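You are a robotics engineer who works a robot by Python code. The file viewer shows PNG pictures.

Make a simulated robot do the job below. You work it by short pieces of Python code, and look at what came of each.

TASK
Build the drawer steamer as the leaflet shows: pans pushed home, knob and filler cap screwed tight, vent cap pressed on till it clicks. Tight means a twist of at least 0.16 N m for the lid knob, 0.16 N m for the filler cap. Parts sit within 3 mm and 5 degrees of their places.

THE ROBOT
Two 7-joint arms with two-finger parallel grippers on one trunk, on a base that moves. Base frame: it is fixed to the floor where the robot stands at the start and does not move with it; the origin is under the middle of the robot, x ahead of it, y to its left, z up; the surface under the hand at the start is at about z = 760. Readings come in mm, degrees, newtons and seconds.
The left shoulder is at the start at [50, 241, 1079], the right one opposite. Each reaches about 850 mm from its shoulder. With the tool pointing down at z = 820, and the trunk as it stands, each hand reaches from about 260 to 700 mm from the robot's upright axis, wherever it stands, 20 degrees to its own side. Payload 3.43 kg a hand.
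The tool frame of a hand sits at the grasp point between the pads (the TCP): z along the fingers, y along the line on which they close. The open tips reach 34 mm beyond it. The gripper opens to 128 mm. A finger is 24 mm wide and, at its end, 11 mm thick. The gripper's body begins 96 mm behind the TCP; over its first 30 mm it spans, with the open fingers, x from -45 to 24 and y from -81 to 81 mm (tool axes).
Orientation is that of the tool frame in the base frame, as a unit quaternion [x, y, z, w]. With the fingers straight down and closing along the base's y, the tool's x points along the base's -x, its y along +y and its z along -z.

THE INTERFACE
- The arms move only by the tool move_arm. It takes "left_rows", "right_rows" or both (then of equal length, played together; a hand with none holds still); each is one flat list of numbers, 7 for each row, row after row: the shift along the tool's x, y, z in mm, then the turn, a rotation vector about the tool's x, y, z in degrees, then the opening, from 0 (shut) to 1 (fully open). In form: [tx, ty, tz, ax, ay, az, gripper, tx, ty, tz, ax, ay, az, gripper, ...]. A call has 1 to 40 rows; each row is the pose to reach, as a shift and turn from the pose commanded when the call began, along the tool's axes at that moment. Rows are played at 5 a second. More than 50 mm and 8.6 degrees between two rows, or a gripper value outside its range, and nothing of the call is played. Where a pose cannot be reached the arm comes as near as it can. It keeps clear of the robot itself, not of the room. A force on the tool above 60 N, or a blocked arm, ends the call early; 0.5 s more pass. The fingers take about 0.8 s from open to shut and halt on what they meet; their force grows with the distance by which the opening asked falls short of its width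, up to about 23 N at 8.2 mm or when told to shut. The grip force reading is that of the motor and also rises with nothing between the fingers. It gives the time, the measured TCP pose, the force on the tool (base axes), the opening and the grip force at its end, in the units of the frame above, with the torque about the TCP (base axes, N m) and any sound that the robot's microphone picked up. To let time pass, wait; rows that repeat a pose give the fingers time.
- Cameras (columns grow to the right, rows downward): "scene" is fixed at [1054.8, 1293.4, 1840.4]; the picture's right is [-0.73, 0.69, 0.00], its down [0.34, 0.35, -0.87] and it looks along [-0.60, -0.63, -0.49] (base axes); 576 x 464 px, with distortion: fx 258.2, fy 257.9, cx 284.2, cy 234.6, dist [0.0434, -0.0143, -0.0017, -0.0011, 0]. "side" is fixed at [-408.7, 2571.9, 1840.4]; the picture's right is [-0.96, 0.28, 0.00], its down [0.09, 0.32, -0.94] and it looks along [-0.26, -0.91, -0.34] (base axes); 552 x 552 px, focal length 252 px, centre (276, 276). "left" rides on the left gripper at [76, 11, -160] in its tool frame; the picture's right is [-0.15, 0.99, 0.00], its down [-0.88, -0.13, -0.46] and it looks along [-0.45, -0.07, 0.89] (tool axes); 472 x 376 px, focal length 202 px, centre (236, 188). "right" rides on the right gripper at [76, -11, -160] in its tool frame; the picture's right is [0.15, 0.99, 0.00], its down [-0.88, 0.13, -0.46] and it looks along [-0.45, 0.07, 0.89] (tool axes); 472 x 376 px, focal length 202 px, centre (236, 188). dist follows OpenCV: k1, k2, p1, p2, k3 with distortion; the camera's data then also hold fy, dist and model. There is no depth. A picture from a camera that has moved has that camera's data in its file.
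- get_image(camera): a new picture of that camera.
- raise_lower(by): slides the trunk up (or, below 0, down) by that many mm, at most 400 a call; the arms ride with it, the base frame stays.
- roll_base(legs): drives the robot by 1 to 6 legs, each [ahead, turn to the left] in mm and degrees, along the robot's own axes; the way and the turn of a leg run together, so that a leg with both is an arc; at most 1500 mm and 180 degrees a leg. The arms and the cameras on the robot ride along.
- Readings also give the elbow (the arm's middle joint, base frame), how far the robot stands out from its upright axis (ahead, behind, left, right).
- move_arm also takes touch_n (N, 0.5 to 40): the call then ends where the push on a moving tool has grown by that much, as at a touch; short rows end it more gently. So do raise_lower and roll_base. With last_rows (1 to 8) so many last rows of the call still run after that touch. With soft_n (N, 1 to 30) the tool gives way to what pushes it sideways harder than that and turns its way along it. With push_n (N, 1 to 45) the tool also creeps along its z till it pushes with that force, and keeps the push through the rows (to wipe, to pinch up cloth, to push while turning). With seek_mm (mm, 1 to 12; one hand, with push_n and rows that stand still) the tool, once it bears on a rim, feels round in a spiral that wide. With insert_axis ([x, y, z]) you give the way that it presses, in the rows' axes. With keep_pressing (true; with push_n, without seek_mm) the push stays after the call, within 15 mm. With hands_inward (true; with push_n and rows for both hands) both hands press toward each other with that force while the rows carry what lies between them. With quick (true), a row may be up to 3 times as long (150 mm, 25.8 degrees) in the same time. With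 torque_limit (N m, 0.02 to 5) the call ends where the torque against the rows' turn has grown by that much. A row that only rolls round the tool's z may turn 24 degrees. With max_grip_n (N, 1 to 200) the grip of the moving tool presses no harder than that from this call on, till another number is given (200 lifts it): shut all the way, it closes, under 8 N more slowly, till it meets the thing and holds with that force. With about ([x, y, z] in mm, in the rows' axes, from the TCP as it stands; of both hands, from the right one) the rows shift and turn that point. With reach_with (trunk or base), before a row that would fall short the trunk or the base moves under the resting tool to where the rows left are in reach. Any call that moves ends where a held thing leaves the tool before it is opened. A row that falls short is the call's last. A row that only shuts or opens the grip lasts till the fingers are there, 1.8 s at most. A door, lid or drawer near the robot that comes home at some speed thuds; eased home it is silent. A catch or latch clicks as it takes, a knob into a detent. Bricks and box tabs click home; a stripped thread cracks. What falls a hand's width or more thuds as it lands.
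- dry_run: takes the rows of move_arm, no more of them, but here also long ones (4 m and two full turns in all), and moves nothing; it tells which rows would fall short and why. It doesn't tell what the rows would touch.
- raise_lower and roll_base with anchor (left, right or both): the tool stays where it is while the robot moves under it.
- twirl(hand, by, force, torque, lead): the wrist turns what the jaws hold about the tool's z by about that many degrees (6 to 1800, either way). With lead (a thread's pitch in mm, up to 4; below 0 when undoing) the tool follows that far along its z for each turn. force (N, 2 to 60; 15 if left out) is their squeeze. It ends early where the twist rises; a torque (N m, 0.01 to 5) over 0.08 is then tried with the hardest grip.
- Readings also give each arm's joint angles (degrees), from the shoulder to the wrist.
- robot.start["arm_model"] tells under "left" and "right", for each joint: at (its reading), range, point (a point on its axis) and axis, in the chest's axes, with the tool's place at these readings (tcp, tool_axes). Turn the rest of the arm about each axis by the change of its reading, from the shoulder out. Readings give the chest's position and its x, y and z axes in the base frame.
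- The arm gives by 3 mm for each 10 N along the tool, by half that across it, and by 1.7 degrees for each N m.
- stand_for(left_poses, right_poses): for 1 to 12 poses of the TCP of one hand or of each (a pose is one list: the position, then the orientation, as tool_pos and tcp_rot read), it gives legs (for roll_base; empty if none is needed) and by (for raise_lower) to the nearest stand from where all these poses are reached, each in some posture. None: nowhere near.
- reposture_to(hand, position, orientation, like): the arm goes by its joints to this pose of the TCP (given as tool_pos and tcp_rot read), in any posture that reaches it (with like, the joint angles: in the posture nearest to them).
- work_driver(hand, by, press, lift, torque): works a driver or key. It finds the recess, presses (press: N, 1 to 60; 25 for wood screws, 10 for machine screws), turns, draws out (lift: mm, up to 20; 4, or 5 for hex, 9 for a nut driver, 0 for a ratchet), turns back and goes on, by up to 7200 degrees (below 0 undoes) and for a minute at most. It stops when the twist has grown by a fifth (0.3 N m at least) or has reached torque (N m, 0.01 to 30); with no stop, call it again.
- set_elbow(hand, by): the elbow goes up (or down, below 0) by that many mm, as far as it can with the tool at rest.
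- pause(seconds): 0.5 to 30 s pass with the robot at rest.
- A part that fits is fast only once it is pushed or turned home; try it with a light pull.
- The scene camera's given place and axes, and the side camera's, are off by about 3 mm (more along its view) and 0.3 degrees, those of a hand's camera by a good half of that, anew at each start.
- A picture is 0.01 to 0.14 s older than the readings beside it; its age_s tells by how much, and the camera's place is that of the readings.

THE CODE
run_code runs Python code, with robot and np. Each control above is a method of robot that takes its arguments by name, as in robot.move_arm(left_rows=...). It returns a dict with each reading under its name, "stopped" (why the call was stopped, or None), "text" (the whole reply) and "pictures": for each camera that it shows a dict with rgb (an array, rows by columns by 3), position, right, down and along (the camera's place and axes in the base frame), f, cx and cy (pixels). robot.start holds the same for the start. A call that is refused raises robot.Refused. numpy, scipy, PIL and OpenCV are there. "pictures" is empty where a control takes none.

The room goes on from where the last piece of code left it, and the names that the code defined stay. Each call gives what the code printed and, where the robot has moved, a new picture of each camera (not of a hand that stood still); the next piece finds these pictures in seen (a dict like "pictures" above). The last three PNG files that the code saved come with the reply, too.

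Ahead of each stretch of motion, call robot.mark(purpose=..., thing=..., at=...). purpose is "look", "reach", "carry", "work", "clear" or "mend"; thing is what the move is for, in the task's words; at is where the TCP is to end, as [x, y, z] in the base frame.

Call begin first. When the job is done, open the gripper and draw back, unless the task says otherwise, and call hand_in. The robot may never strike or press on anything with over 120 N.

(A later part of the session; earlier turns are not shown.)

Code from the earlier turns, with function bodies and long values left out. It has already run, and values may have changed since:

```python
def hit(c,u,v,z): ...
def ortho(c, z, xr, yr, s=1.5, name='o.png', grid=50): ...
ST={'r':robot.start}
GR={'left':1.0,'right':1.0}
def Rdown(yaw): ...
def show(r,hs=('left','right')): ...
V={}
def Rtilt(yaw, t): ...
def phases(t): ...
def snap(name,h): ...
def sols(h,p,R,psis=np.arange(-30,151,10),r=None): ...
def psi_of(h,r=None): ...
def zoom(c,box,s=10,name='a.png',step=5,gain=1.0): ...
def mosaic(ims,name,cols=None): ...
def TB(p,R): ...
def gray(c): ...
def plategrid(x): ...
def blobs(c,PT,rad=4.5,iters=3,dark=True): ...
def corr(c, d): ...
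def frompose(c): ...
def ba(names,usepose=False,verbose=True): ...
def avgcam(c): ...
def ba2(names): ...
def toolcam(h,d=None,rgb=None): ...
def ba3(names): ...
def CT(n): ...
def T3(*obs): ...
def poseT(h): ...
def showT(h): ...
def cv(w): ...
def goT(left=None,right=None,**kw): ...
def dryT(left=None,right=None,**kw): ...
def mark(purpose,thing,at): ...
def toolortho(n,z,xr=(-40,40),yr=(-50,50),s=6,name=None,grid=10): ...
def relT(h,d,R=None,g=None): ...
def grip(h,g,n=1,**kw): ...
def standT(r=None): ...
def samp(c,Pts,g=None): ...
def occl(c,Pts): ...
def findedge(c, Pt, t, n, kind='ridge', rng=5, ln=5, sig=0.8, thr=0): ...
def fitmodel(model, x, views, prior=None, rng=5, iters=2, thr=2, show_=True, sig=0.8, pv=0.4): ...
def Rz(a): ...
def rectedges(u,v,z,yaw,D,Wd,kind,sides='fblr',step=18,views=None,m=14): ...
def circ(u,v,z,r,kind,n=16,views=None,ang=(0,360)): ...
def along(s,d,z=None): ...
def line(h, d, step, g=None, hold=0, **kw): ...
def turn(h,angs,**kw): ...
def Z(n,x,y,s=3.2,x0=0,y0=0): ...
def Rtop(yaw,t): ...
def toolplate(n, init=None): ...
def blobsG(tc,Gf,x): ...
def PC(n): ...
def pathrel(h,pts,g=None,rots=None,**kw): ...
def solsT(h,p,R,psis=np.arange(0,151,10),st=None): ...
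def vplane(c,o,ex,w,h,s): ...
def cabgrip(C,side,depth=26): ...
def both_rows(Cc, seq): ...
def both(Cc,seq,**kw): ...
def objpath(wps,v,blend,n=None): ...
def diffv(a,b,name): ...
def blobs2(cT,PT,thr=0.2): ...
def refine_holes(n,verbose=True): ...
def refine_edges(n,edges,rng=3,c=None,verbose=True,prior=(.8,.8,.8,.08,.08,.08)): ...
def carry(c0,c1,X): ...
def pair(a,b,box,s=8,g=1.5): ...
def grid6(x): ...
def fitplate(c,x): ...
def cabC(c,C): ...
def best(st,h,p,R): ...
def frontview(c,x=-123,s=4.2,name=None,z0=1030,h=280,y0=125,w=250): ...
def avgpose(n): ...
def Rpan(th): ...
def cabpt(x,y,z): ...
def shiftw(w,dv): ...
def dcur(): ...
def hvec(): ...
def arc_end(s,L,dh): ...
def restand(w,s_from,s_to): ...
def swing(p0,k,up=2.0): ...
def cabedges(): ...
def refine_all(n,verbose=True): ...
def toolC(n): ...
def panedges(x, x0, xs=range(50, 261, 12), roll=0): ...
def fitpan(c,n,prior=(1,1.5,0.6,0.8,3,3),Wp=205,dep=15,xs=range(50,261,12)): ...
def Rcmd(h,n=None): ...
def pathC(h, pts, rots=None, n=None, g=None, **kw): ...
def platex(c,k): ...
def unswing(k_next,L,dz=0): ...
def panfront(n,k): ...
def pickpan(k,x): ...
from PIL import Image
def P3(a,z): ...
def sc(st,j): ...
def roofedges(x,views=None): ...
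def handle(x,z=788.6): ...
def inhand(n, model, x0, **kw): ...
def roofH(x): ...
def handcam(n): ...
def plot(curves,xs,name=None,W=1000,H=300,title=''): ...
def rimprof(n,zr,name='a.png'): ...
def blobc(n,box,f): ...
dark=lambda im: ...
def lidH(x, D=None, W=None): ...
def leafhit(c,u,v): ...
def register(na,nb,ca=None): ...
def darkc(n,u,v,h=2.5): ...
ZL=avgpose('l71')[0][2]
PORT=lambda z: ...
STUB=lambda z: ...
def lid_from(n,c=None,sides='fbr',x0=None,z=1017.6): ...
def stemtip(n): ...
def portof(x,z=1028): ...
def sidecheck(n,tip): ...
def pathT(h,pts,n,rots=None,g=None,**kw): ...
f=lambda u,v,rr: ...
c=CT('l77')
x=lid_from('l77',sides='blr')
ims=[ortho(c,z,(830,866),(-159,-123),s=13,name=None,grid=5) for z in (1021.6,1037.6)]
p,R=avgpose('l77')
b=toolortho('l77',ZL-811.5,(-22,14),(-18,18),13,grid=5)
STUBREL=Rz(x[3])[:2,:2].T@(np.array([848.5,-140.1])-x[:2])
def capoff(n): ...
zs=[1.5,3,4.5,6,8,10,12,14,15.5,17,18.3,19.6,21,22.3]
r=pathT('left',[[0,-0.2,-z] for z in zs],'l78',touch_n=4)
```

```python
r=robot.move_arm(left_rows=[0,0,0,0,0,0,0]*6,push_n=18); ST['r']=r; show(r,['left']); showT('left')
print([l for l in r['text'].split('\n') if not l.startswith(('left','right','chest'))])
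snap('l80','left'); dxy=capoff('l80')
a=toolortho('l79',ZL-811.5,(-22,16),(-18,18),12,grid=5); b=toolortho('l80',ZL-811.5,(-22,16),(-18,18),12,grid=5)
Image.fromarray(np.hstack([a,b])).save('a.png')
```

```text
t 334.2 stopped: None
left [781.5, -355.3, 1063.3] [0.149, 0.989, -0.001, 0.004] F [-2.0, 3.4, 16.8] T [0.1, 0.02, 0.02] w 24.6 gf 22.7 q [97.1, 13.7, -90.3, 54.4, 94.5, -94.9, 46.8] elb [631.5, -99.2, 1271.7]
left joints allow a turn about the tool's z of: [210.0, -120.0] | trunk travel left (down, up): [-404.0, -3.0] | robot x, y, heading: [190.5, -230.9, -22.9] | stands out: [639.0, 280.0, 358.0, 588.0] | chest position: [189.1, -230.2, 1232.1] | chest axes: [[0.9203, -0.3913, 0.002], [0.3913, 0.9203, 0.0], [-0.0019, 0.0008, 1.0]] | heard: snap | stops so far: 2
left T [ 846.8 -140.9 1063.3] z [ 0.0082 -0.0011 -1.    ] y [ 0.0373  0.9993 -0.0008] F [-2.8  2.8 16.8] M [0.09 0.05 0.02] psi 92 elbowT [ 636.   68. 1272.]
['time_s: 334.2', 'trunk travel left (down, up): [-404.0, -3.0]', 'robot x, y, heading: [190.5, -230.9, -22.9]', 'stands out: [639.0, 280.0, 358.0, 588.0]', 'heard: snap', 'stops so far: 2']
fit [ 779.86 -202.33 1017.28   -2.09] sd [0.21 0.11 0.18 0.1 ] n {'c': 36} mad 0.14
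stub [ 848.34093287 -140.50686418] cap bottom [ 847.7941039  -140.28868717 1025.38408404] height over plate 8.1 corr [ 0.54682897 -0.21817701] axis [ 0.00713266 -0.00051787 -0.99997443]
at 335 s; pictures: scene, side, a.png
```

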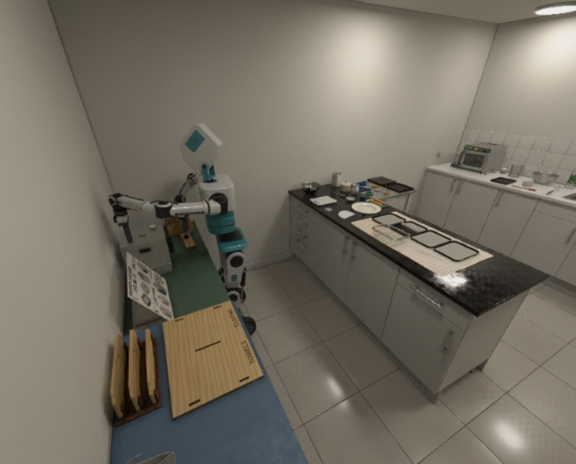

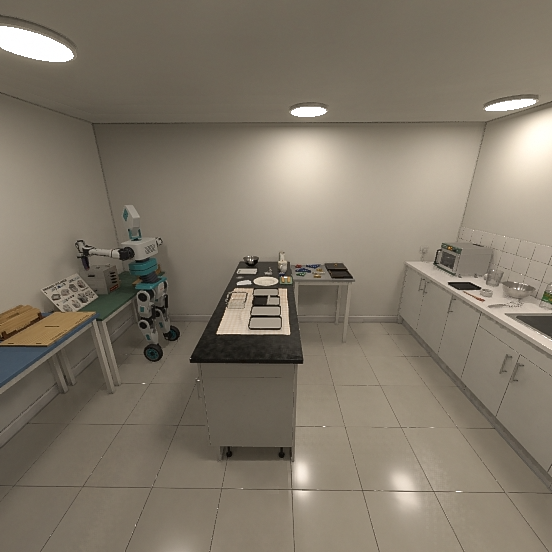

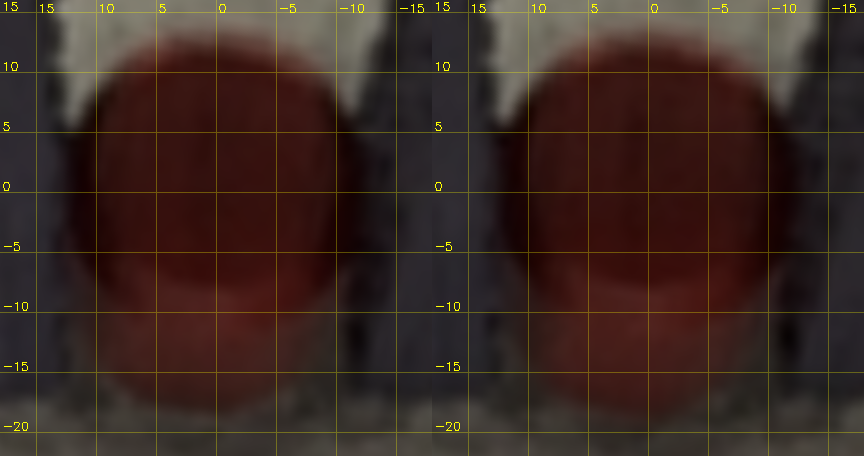

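```python
r=robot.move_arm(left_rows=[0,0,-3,0,0,0,0, 0,0,-5,0,0,0,0]+[0,0,-6,0,0,0,0]*3); ST['r']=r; show(r,['left']); showT('left'); print(r.get('left_mean force'))
snap('l81','left'); dxy=capoff('l81')
```

```text
t 339.1 stopped: None
left [781.6, -355.5, 1063.3] [0.149, 0.989, 0.0, 0.003] F [-2.6, 2.5, 5.9] T [-0.01, -0.04, 0.03] w 24.6 gf 23.4 q [97.1, 13.8, -90.2, 54.6, 94.5, -95.0, 46.9] elb [633.8, -97.1, 1270.0]
left joints allow a turn about the tool's z of: [210.0, -120.0] | trunk travel left (down, up): [-404.0, -3.0] | robot x, y, heading: [190.5, -230.9, -22.9] | stands out: [639.0, 280.0, 358.0, 588.0] | chest position: [190.3, -230.1, 1231.0] | chest axes: [[0.9202, -0.3914, 0.001], [0.3914, 0.9202, -0.0001], [-0.0009, 0.0005, 1.0]] | stops so far: 2
left T [ 847.  -141.1 1063.3] z [ 0.006   0.0007 -1.    ] y [0.0373 0.9993 0.0009] F [-3.2  1.7  5.9] M [ 0.   -0.04  0.03] psi 92 elbowT [ 637.   70. 1270.]
[-2.03, 2.72, 6.44]
fit [ 779.4  -202.24 1017.67   -2.17] sd [0.2  0.11 0.18 0.1 ] n {'c': 36} mad 0.05
stub [ 847.97348682 -140.5066099 ] cap bottom [ 847.32100211 -140.39110447 1026.02210889] height over plate 8.4 corr [ 0.65248471 -0.11550542] axis [ 0.00510167 -0.00032497 -0.99998693]
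at 340 s; pictures: scene, side
```

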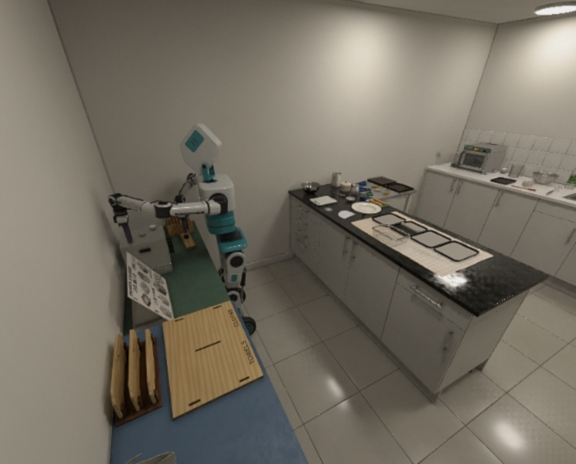

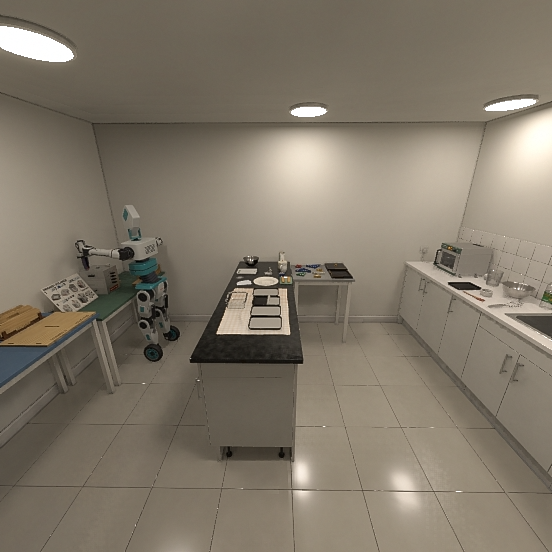

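```python
r=robot.move_arm(left_rows=[0.5,0.4,-3,0,0,0,0]+[0.7,0.6,-5,0,0,0,0]*4); ST['r']=r; show(r,['left']); showT('left'); print(r.get('left_mean force'))
snap('l82','left'); dxy=capoff('l82')
```

```text
t 344.1 stopped: None
left [783.7, -356.2, 1063.6] [0.15, 0.989, -0.001, -0.002] F [-0.1, -0.2, -2.4] T [-0.13, -0.08, 0.0] w 24.6 gf 22.5 q [97.1, 13.6, -90.0, 54.1, 94.7, -95.4, 46.5] elb [635.7, -95.1, 1273.0]
left joints allow a turn about the tool's z of: [210.0, -120.0] | trunk travel left (down, up): [-404.0, -3.0] | robot x, y, heading: [190.5, -230.9, -22.9] | stands out: [641.0, 280.0, 357.0, 588.0] | chest position: [192.6, -229.6, 1233.1] | chest axes: [[0.9202, -0.3914, -0.0002], [0.3914, 0.9202, -0.0001], [0.0002, 0.0, 1.0]] | stops so far: 2
left T [ 849.2 -141.2 1063.6] z [-0.0038 -0.0024 -1.    ] y [ 0.0392  0.9992 -0.0026] F [-0.  -0.2 -2.4] M [-0.1  -0.11  0.  ] psi 92 elbowT [ 639.   73. 1273.]
[-0.1, 0.41, -2.0]
fit [ 780.86 -202.63 1017.6    -2.2 ] sd [0.2  0.11 0.18 0.1 ] n {'c': 36} mad 0.03
stub [ 849.45414434 -140.92778914] cap bottom [ 848.77673113 -140.81647627 1025.83946409] height over plate 8.2 corr [ 0.67741321 -0.11131287] axis [-0.00357008 -0.00246471 -0.99999059]
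at 345 s; pictures: scene, side
```

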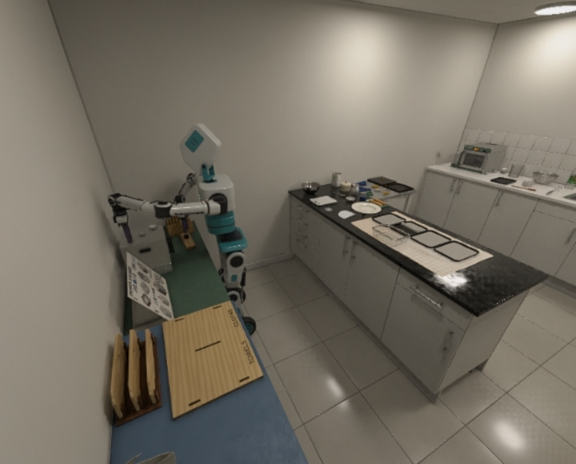

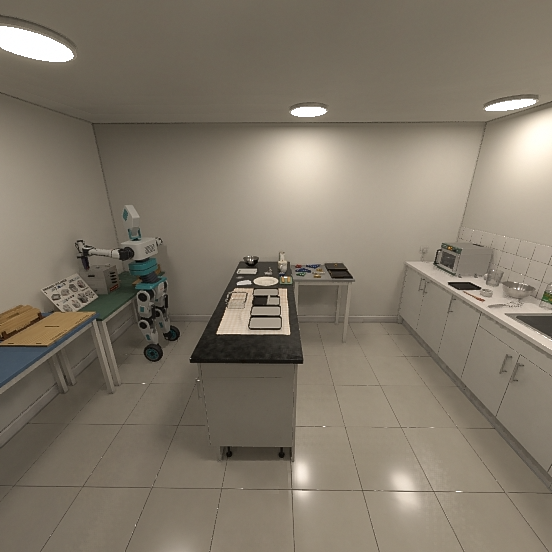

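```python
mark('clear','vent cap',STUB(1110))
r=robot.move_arm(left_rows=[0,0,1,0,0,0,0]+[0,0,1,0,0,0,42/128]*2); ST['r']=r; GR['left']=42/128; show(r,['left'])
snap('l83','left'); snap('r83','right')
def octa(x,z,af,kind='up'):
    E=[]
    for k in range(8):
        a=np.radians(x[2]+22.5+45*k); n=np.array([np.cos(a),np.sin(a),0]); t=np.array([-n[1],n[0],0])
        for s in (-3,3): E.append((np.array([x[0],x[1],z])+n*af/2+t*s,t,n,kind,None,2))
    return E
for c in (PC('r83'),CT('r83')):
    print(hit(c,*darkc('r83',289.5,130,4),790.3))
    KN=fitmodel(lambda x:octa(x,813,x[3],'down'),[497,-475,1.5,32],{'r':c},rng=2,thr=.3,pv=0.01)
print(poseT('right')[0],avgpose('r83')[0])
zoom(V['l83'],(205,135,270,200),10,'a.png')
```

```text
t 346.4 stopped: None
left [782.9, -355.0, 1060.1] [0.15, 0.989, -0.001, -0.003] F [0.6, -0.2, 0.5] T [-0.03, -0.05, -0.02] w 41.8 gf 0.0 q [96.7, 13.9, -90.0, 54.5, 94.6, -95.2, 46.7] elb [635.5, -96.4, 1268.1]
left joints allow a turn about the tool's z of: [210.0, -120.0] | trunk travel left (down, up): [-404.0, -3.0] | robot x, y, heading: [190.5, -230.9, -22.9] | stands out: [641.0, 280.0, 358.0, 588.0] | chest position: [192.5, -229.6, 1233.1] | chest axes: [[0.9202, -0.3913, -0.0001], [0.3913, 0.9202, 0.0], [0.0001, 0.0, 1.0]] | stops so far: 2
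[ 501.82275926 -541.19703493  790.3       ]
fit [ 498.57 -475.85    3.5    31.93] sd [0.19 0.18 2.38 0.25] n {'r': 16} mad 0.16
[ 502.66315014 -541.65811495  790.3       ]
fit [ 499.44 -476.53    3.03   31.81] sd [0.18 0.18 2.35 0.25] n {'r': 16} mad 0.13
[ 490.4074962  -471.74761014  887.7       ] [ 491.0190551  -472.3976039   886.83966431]
at 346 s; pictures: scene, left, side, a.png
```

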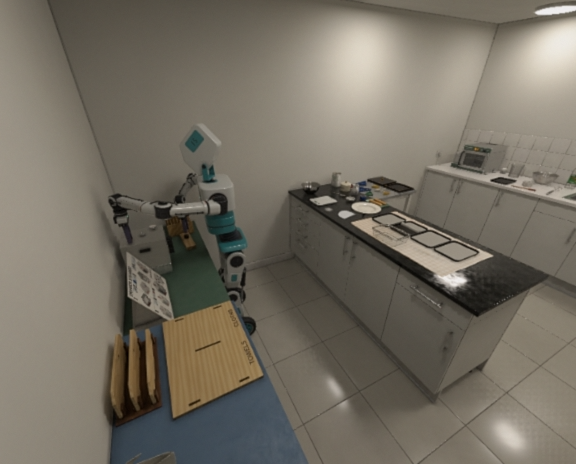

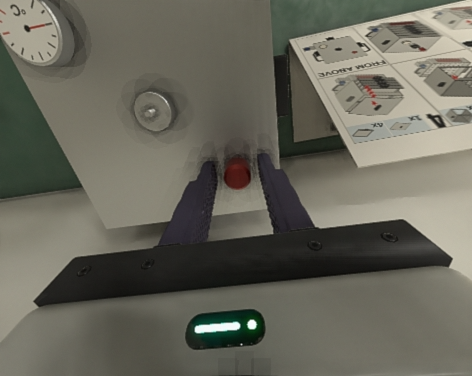

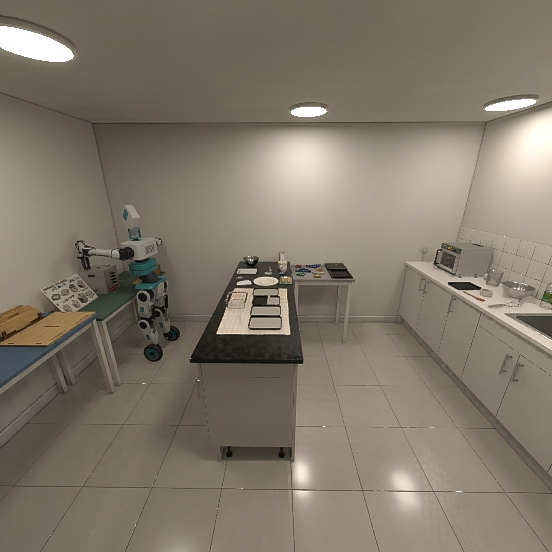

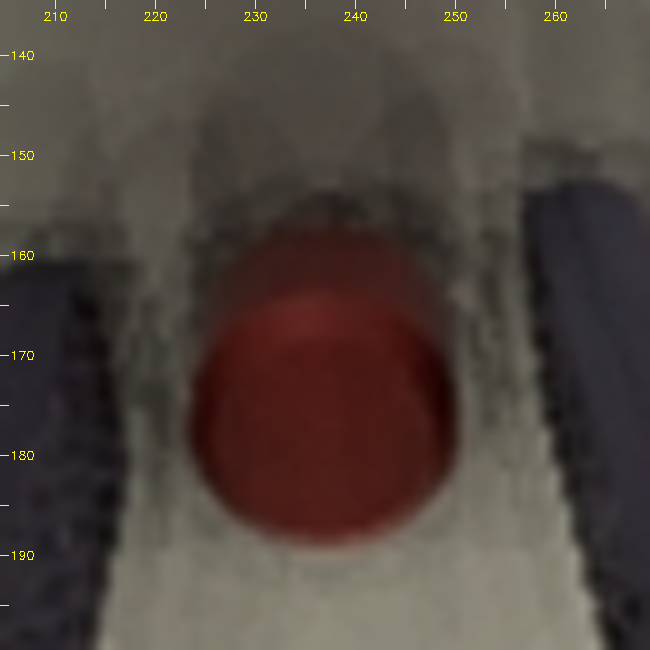

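```python
pl,Rl_=poseT('left')
wL=[(pl+[0,0,45],None),([765,-70,1115],Rtilt(-25,18),56/128),([665,15,1088],Rtilt(-62,42),76/128)]
tR=np.array([498.9,-476.1,828.0]); Rk=Rdown(159.8)
wR=[(tR+[0,0,34],Rk),(tR,Rk)]
d=dryT(left=wL,right=wR); print(d['text'])
assert 'every row is in reach' in d['text']
mark('reach','knob',tR)
r=goT(left=wL,right=wR,v=38,blend=18)
snap('l84','left'); snap('r84','right')
ZK=avgpose('r84')[0][2]; print(avgpose('r84')[0])
K0=inhand('r84',lambda x:octa(x,813-ZK,x[3],'down'),[0,0,22.5,32],rng=2.5,thr=.3)
toolortho('r84',ZK-813,(-32,32),(-40,40),9,name='a.png',grid=5)
zoom(V['l84'],(190,160,320,230),10,'b.png',gain=1.3)
```

```text
every row is in reach
every row is in reach
t 350.4 stopped: None
left [646.7, -157.6, 1088.0] [0.581, 0.731, -0.223, 0.282] F [-0.7, -0.8, 0.1] T [0.03, 0.01, -0.03] w 75.8 gf 0.0 q [87.5, 92.5, -80.5, 133.2, 105.4, -54.0, -16.0] elb [458.9, 255.2, 1234.8]
right [359.2, -588.9, 826.7] [0.953, -0.303, 0.001, -0.001] F [0.5, -1.1, 0.0] T [-0.03, 0.0, -0.02] w 54.8 gf 0.0 q [64.8, 67.4, -100.6, 129.6, 59.5, -71.1, -99.5] elb [149.8, -778.7, 1171.8]
left joints allow a turn about the tool's z of: [150.0, -180.0] | right joints allow a turn about the tool's z of: [280.0, -80.0] | trunk travel left (down, up): [-404.0, -3.0] | robot x, y, heading: [190.5, -230.9, -22.9] | stands out: [448.0, 280.0, 614.0, 582.0] | chest position: [191.5, -230.2, 1231.1] | chest axes: [[0.9203, -0.3913, 0.0], [0.3913, 0.9203, 0.0], [0.0, 0.0, 1.0]] | stops so far: 2
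left T [ 665.5   15.1 1088. ] z [ 0.3168 -0.5911 -0.7418] y [0.8823 0.4707 0.0017] F [-0.5 -1.   0.1] M [ 0.03  0.02 -0.03] psi 88 elbowT [ 377.  365. 1235.]
right T [ 499.4 -475.9  826.7] z [ 0.0021  0.0019 -1.    ] y [-0.3465 -0.938  -0.0025] F [ 0.8 -0.9  0. ] M [-0.03 -0.01 -0.02] psi 98 elbowT [ 346. -713. 1172.]
[ 499.73744035 -475.99390818  827.20576638]
fit [ 0.36 -0.12 22.29 32.01] sd [0.2  0.18 2.51 0.27] n {'l': 15} mad 0.18
at 350 s; pictures: scene, right, left, side, a.png, b.png
```

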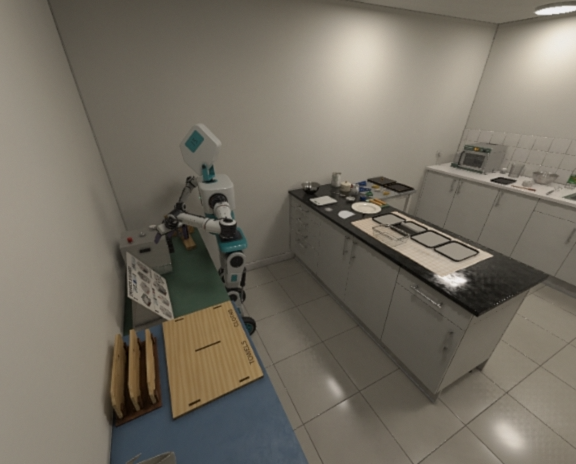

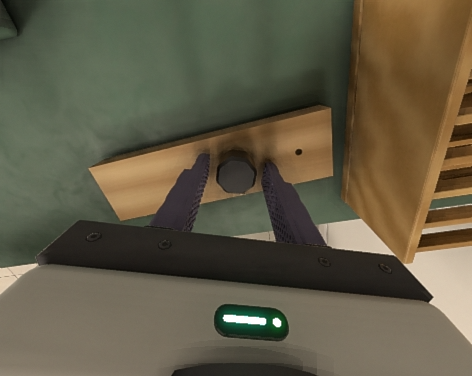

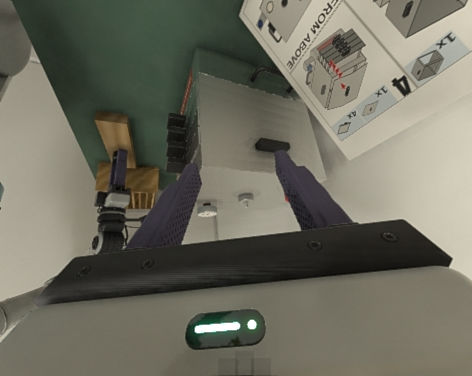

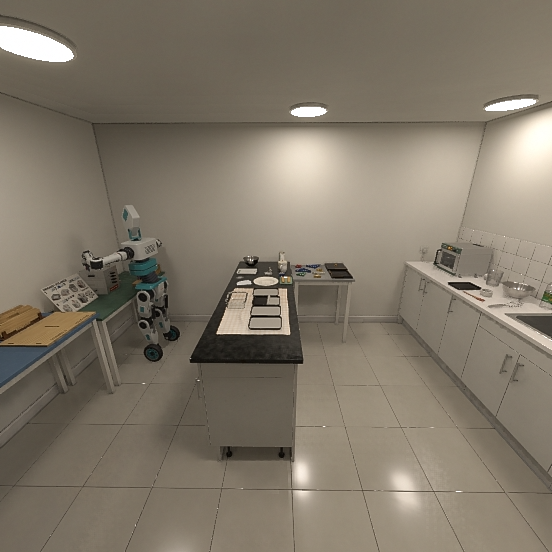

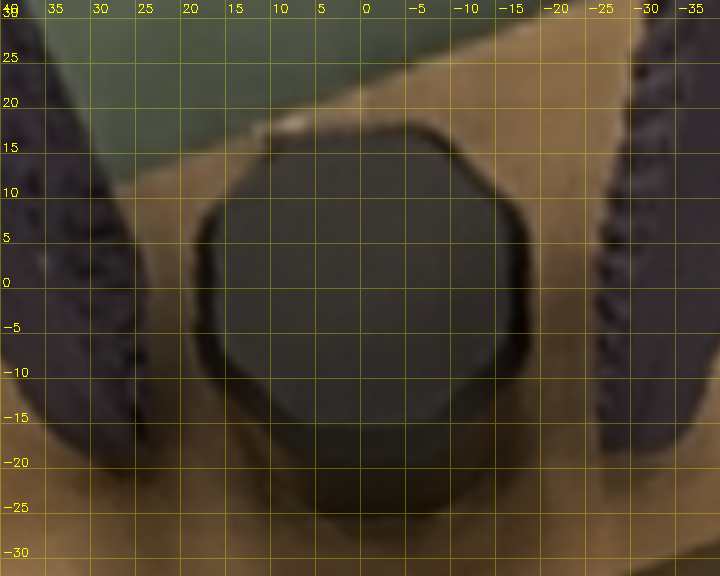

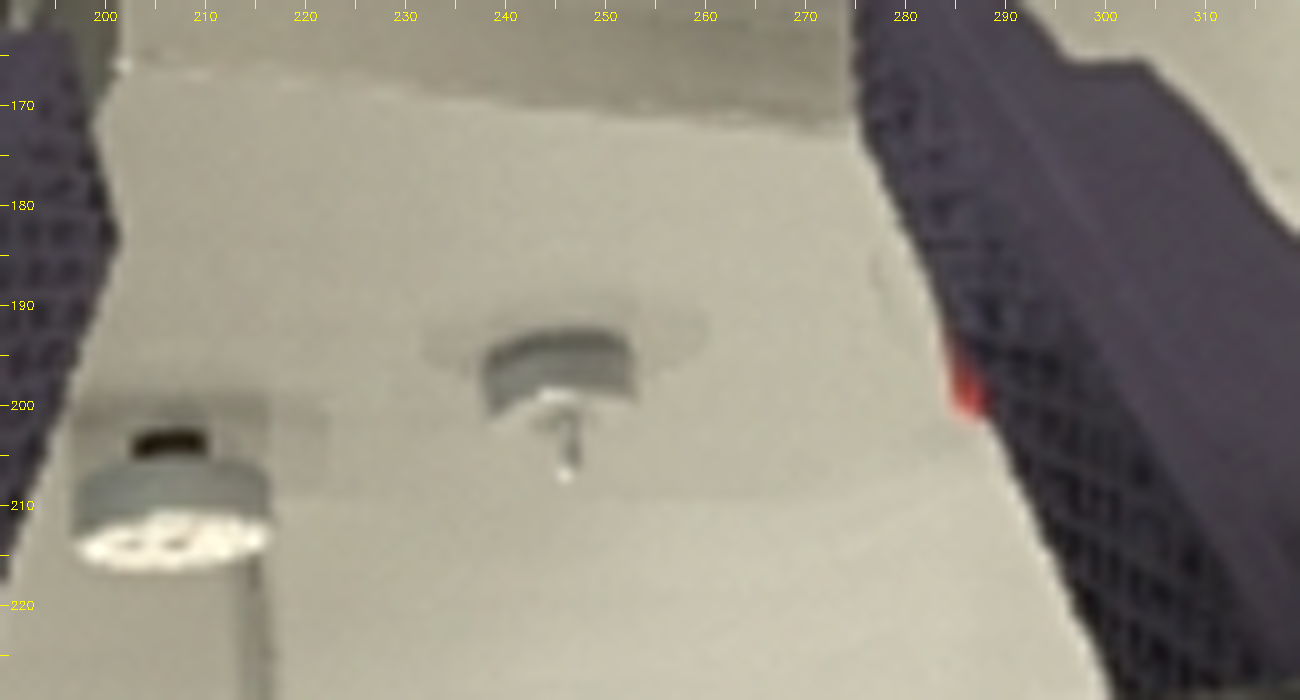

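```python
rr=[-0.7,0,0,0,0,0]
r=robot.move_arm(right_rows=rr+[46/128]+rr+[0]+rr+[0]); ST['r']=r; GR['right']=0.; show(r,['right']); showT('right')
assert 34<r['right_gripper_width']<39
snap('r85','right'); ZK=avgpose('r85')[0][2]; print(ZK)
K1=inhand('r85',lambda x:octa(x,812.7-ZK,x[3],'down'),[0,0,22.5,32],rng=2.5,thr=.3)
pr,Rr_=poseT('right'); BOSS=np.array([780.4,-202.3])
wR=[(pr+[0,0,35],None),([550,-465,1000],Rdown(165)),([640,-370,1115],Rdown(175)),(np.r_[BOSS,1100],Rdown(188))]
d=dryT(right=wR); print(d['text'])
st=standT()
for y in (188,90,0,-100): print(y,best(st,'right',np.r_[BOSS,1075],Rdown(y)))
assert 'every row is in reach' in d['text']
mark('carry','knob',np.r_[BOSS,1080])
r=goT(right=wR,v=36,blend=25,hold=2)
snap('r86','right'); snap('l86','left')
Image.fromarray(V['r86']['rgb'][0:250,80:400]).resize((1280,1000),Image.BICUBIC).save('a.png')
zoom(V['l86'],(210,180,290,235),14,'b.png',gain=1.3)
```

```text
t 351.7 stopped: None
right [358.2, -588.0, 827.1] [0.953, -0.303, 0.001, -0.001] F [-0.3, -0.2, 0.7] T [-0.02, 0.0, 0.0] w 38.4 gf 22.5 q [64.7, 67.4, -100.6, 129.7, 59.3, -71.1, -99.3] elb [146.9, -776.9, 1169.0]
right joints allow a turn about the tool's z of: [280.0, -80.0] | trunk travel left (down, up): [-404.0, -3.0] | robot x, y, heading: [190.5, -230.9, -22.9] | stands out: [448.0, 280.0, 614.0, 582.0] | chest position: [191.5, -230.2, 1231.1] | chest axes: [[0.9203, -0.3913, 0.0], [0.3913, 0.9203, 0.0], [0.0, 0.0, 1.0]] | stops so far: 2
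right T [ 498.2 -475.3  827.1] z [ 0.0021  0.0019 -1.    ] y [-0.3465 -0.938  -0.0025] F [-0.2 -0.3  0.7] M [-0.02 -0.01  0.  ] psi 98 elbowT [ 343. -712. 1169.]
827.1176246383307
fit [-0.28  0.15 21.32 32.22] sd [0.19 0.19 2.57 0.27] n {'l': 14} mad 0.12
every row is in reach
every row is in reach
188 psi [(50, 150)] best 90 m17 q[97, -6, -86, 50, 94, -97, -140] E[568, -412, 1272] cl138 D568
90 psi [(50, 150)] best 90 m17 q[97, -6, -86, 50, 94, -97, -42] E[568, -412, 1272] cl138 D568
0 psi [(50, 150)] best 90 m17 q[97, -6, -86, 50, 94, -97, 48] E[568, -412, 1272] cl138 D568
-100 psi [(50, 150)] best 90 m17 q[97, -6, -86, 50, 94, -97, 148] E[568, -412, 1272] cl138 D568
t 355.9 stopped: None
right [701.7, -396.9, 1101.2] [0.998, -0.062, 0.0, 0.002] F [1.2, -0.5, 0.0] T [-0.01, 0.0, 0.0] w 38.4 gf 23.1 q [99.5, -6.6, -83.9, 48.2, 93.6, -100.1, -140.4] elb [445.1, -538.6, 1283.5]
right joints allow a turn about the tool's z of: [310.0, -30.0] | trunk travel left (down, up): [-404.0, -3.0] | robot x, y, heading: [190.5, -230.9, -22.9] | stands out: [630.0, 280.0, 614.0, 297.0] | chest position: [191.5, -230.3, 1230.7] | chest axes: [[0.9202, -0.3913, 0.0], [0.3913, 0.9202, 0.0001], [0.0, -0.0001, 1.0]] | stops so far: 2
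right T [ 780.5 -201.8 1101.2] z [ 0.0008 -0.0039 -1.    ] y [ 0.1373 -0.9905  0.004 ] F [ 1.3 -0.2  0. ] M [-0.01 -0.    0.  ] psi 90 elbowT [ 569. -405. 1284.]
at 356 s; pictures: scene, right, side, a.png, b.png
```

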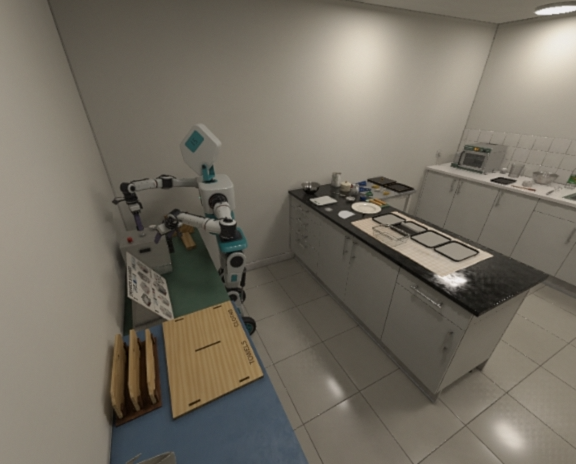

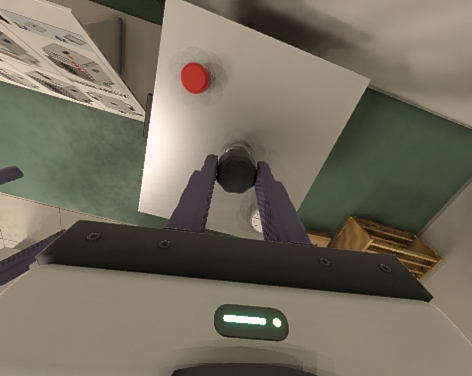

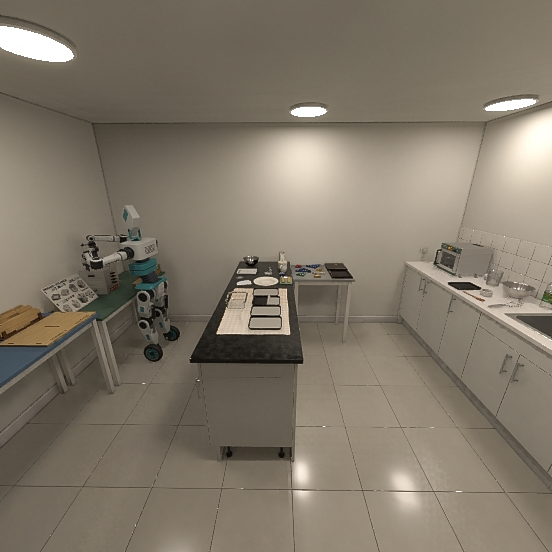

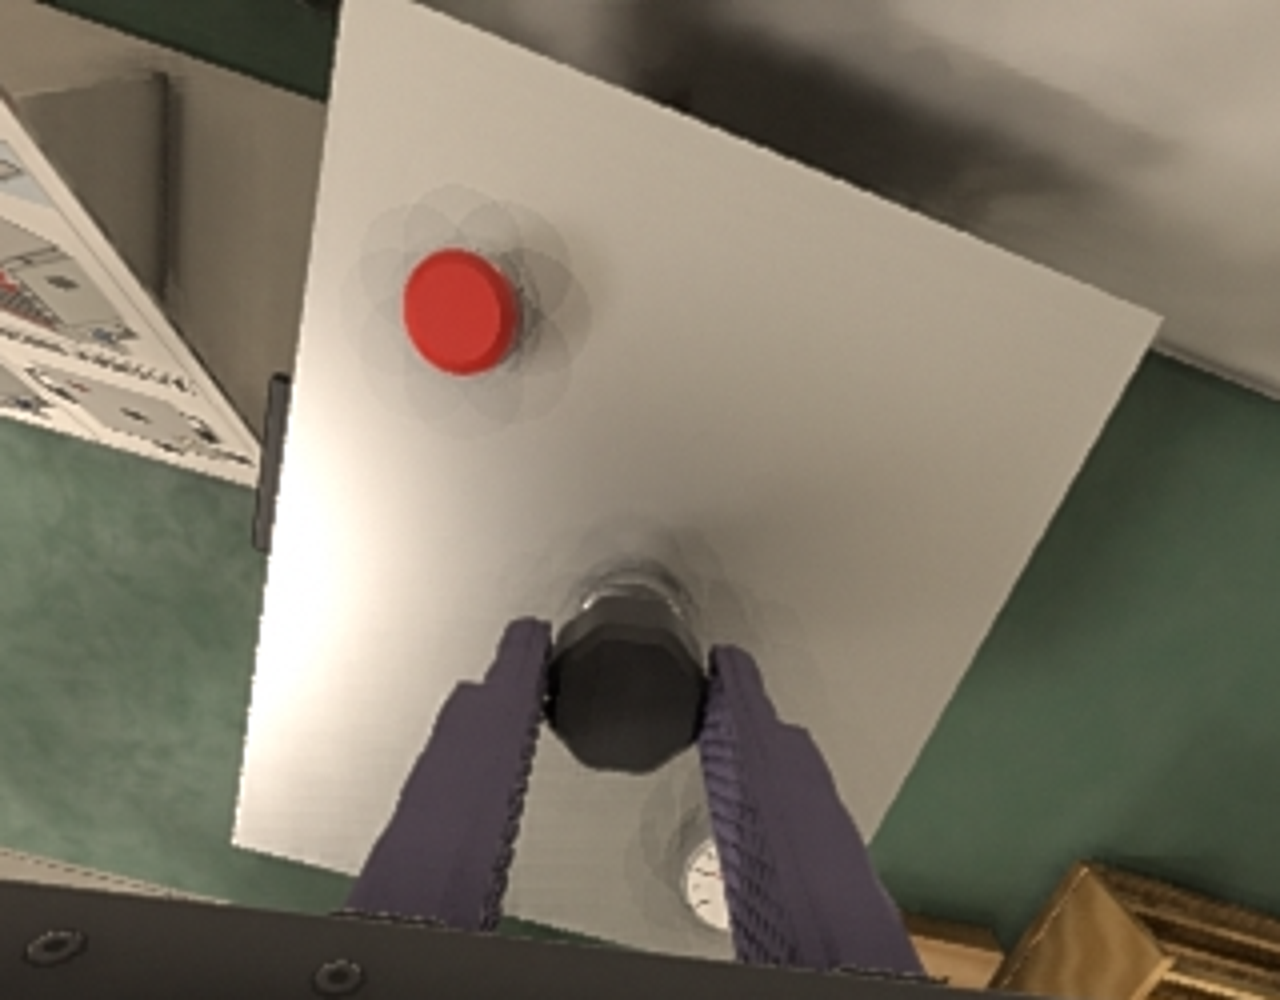

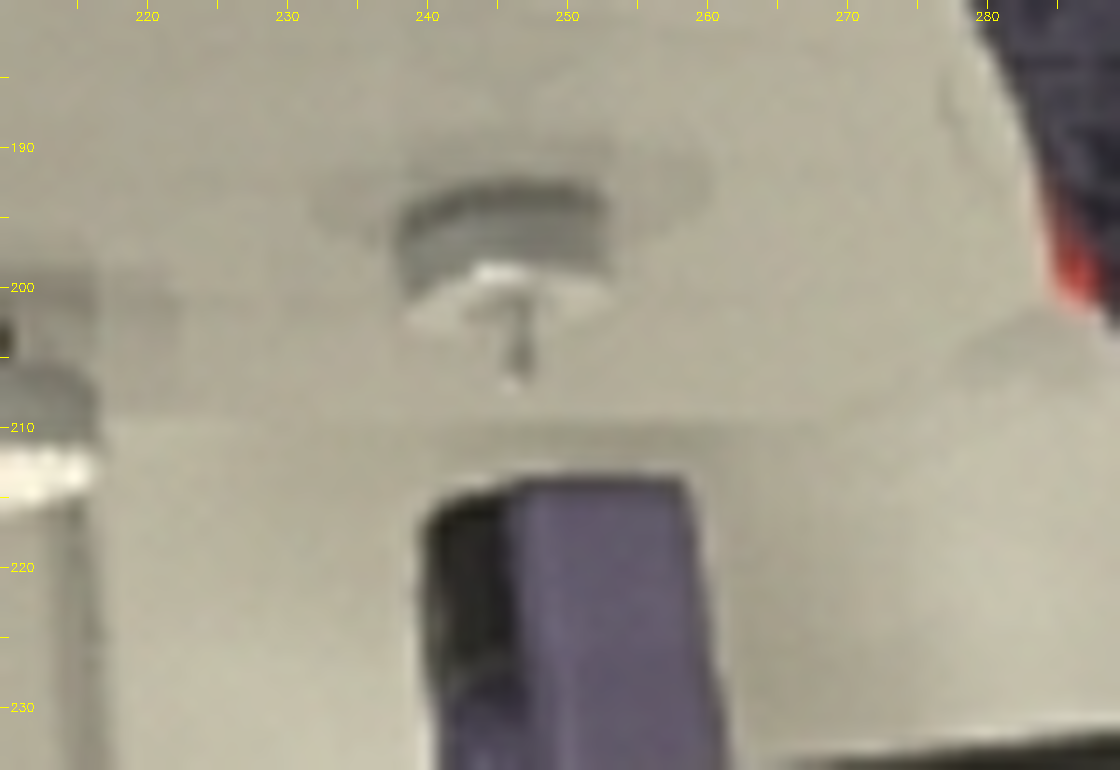

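```python
def knoboff(n):
    x=lid_from(n,sides='blrf'); p,R=avgpose(n)
    b=p+R.apply([-K1[0]*0.5,K1[1],ZK-790.3]); print('centre',x[:2],'knob bottom',b,'over plate %.1f'%(b[2]-x[2]),'corr',x[:2]-b[:2],'axis',R.apply([0,0,1])); return x[:2]-b[:2],x
dxy,x=knoboff('r86')
K2=inhand('r86',lambda x:octa(x,812.7-ZK,x[3],'down'),[0,0,22.5,32],rng=2,thr=.3)
c=CT('r86')
print('red cap'); fitmodel(lambda x:circ(x[0],x[1],x[2],12.45,'down',n=20),[848.5,-140.5,1046],{'r':c},rng=2.5,thr=1,pv=0.01)
ortho(c,1032,(760,815),(-230,-175),s=12,name='a.png',grid=5)
```

```text
fit [ 780.36 -203.58 1017.3    -2.18] sd [0.11 0.08 0.17 0.07] n {'c': 44} mad 0.04
centre [ 780.36293064 -203.58410702] knob bottom [ 781.38137171 -202.52745246 1063.75541045] over plate 46.5 corr [-1.01844106 -1.05665456] axis [ 0.00118176 -0.00330554 -0.99999384]
fit [-1.83 -0.33 24.35 31.76] sd [0.24 0.22 2.89 0.43] n {'l': 11} mad 0.15
red cap
fit [ 847.55 -132.93  998.21] sd [0.15 0.4  2.26] n {'r': 17} mad 0.08
at 356 s; pictures: a.png
```

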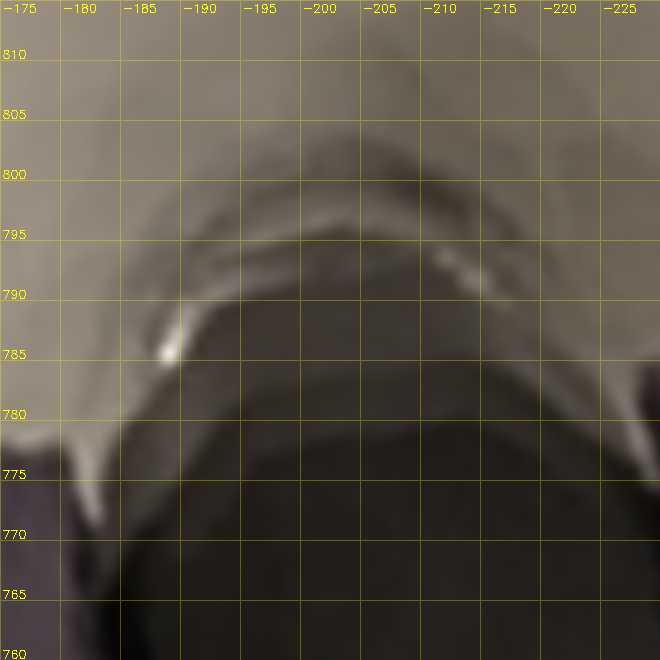

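```python
r=pathT('right',[[-1.0,-1.0,-5],[-1.0,-1.0,-10],[-1.0,-1.0,-13.5],[-1.0,-1.0,-14.5]],'r86',touch_n=3)
snap('r87','right'); snap('l87','left'); dxy,x=knoboff('r87')
a=toolortho('r85',ZK-810,(-28,28),(-28,28),10,grid=5); b=toolortho('r87',ZK-810,(-28,28),(-28,28),10,grid=5)
Image.fromarray(np.clip(np.hstack([a,b])*1.6,0,255).astype(np.uint8)).save('a.png')
zoom(V['l87'],(210,180,290,235),12,'b.png',gain=1.3)
```

```text
t 357.0 stopped: None
right [700.2, -397.2, 1086.2] [0.998, -0.062, -0.001, 0.001] F [-0.5, -0.4, 0.3] T [-0.04, 0.03, 0.01] w 38.4 gf 23.1 q [97.8, -5.6, -84.3, 50.5, 92.8, -98.9, -139.3] elb [444.0, -542.3, 1276.2]
right joints allow a turn about the tool's z of: [310.0, -30.0] | trunk travel left (down, up): [-404.0, -3.0] | robot x, y, heading: [190.5, -230.9, -22.9] | stands out: [628.0, 280.0, 614.0, 297.0] | chest position: [191.6, -230.3, 1230.7] | chest axes: [[0.9202, -0.3913, -0.0001], [0.3913, 0.9202, 0.0], [0.0001, -0.0001, 1.0]] | stops so far: 2
right T [ 779.1 -202.4 1086.2] z [-0.0016 -0.0024 -1.    ] y [ 0.1373 -0.9905  0.0021] F [-0.4 -0.5  0.3] M [-0.05  0.02  0.01] psi 88 elbowT [ 569. -409. 1276.]
fit [ 780.4  -203.5  1017.74   -2.22] sd [0.13 0.08 0.18 0.08] n {'c': 42} mad 0.02
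centre [ 780.40249736 -203.50277846] knob bottom [ 779.93114057 -203.3760508  1049.19706239] over plate 31.5 corr [ 0.47135679 -0.12672766] axis [-0.00101559 -0.00332839 -0.99999395]
at 357 s; pictures: scene, right, side, a.png, b.png
```

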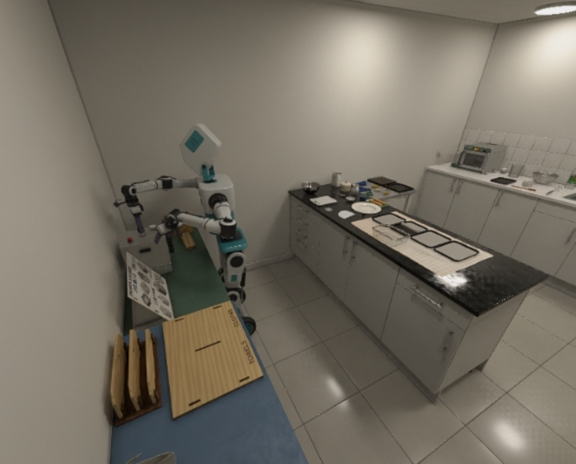

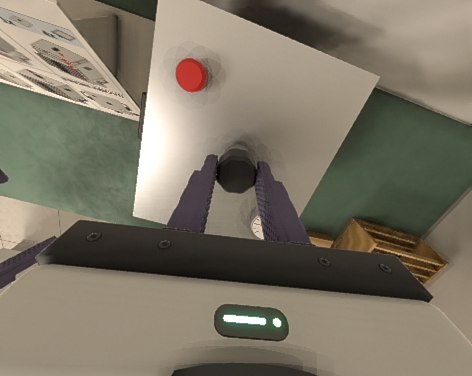

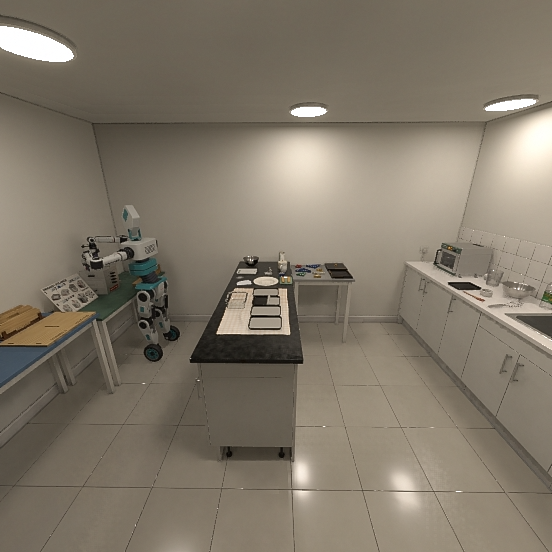

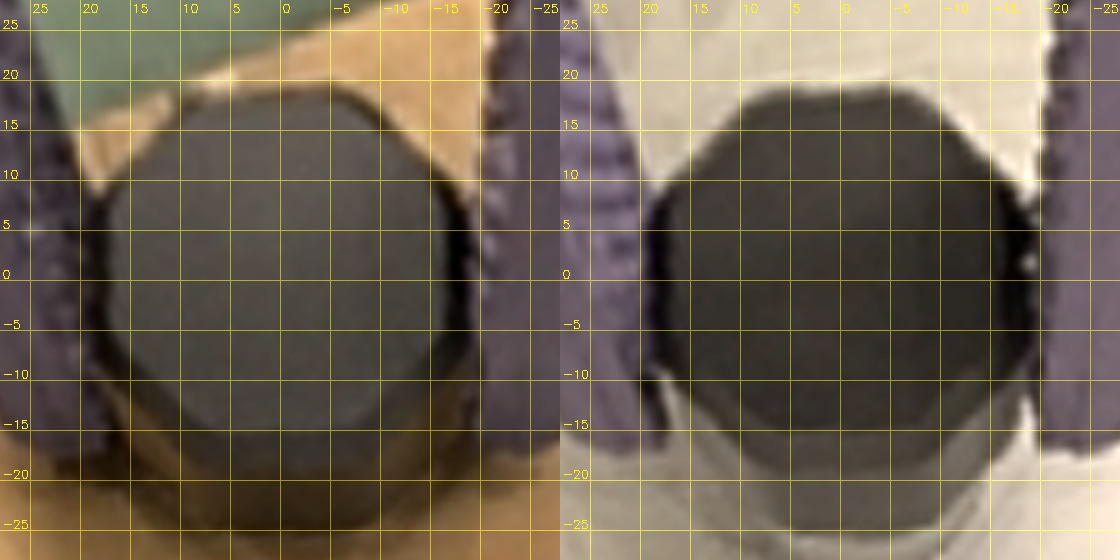

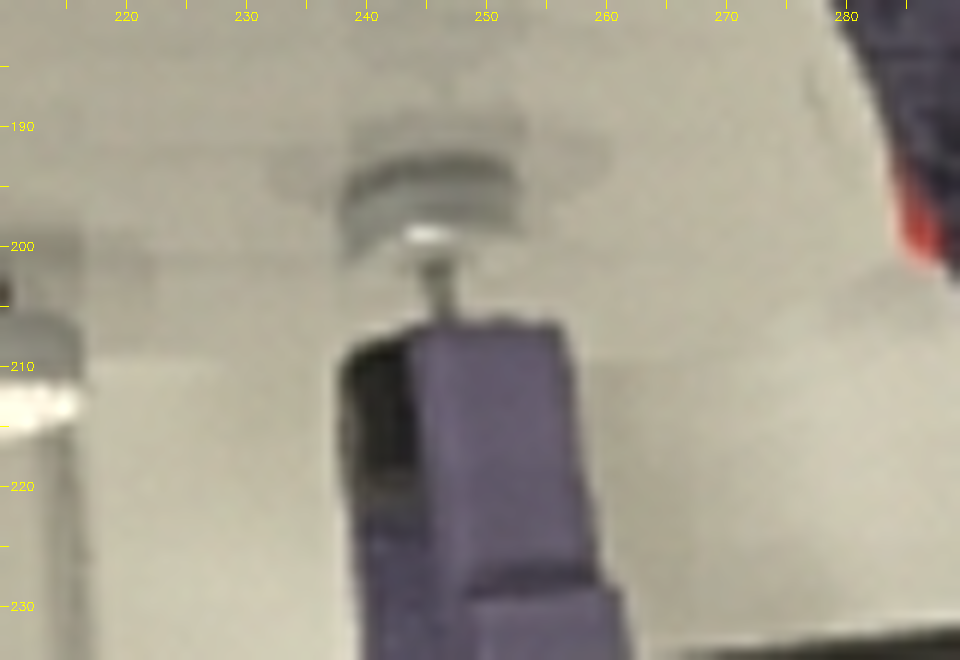

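```python
zs=[1.2,2.4,3.6,4.8,6,7.2,8.4,9.6,10.8,12,13.2,14.4,15.6,16.8,18,19.2,20.4]
r=pathT('right',[[0.35,-0.1,-z] for z in zs],'r87',touch_n=3)
snap('r88','right'); snap('l88','left'); dxy,x=knoboff('r88')
zoom(V['l88'],(210,180,290,235),12,'b.png',gain=1.3)
```

```text
t 359.9 stopped: stopped in row 12 (right hand): the force on the tool changed by as much as was asked; the commanded pose now lies on the row's line, as far along as the tool got
right [700.2, -397.2, 1075.3] [0.998, -0.062, 0.0, 0.0] F [-1.5, -1.1, -2.2] T [0.12, -0.09, -0.01] w 38.4 gf 22.8 q [96.6, -5.2, -84.4, 51.2, 92.1, -98.0, -139.0] elb [442.8, -544.3, 1267.3]
right joints allow a turn about the tool's z of: [310.0, -30.0] | trunk travel left (down, up): [-402.0, -1.0] | robot x, y, heading: [190.5, -230.9, -22.9] | stands out: [629.0, 280.0, 614.0, 296.0] | chest position: [191.6, -230.3, 1230.6] | chest axes: [[0.9203, -0.3913, -0.0001], [0.3913, 0.9203, 0.0], [0.0001, -0.0001, 1.0]] | stops so far: 2 | stopped in row 12 (right hand): the force on the tool changed by as much as was asked; the commanded pose now lies on the row's line, as far along as the tool got
right T [ 779.1 -202.4 1075.3] z [ 0.  0. -1.] y [ 0.1373 -0.9905  0.    ] F [-1.2 -1.5 -2.2] M [ 0.14 -0.06 -0.01] psi 88 elbowT [ 569. -411. 1267.]
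fit [ 780.63 -203.34 1017.47   -1.94] sd [0.14 0.09 0.18 0.08] n {'c': 40} mad 0.00
centre [ 780.6313425  -203.33999944] knob bottom [ 780.10187593 -203.47439662 1037.68545861] over plate 20.2 corr [0.52946658 0.13439718] axis [ 0.00007781 -0.00040142 -0.99999992]
at 360 s; pictures: scene, right, side, b.png
```

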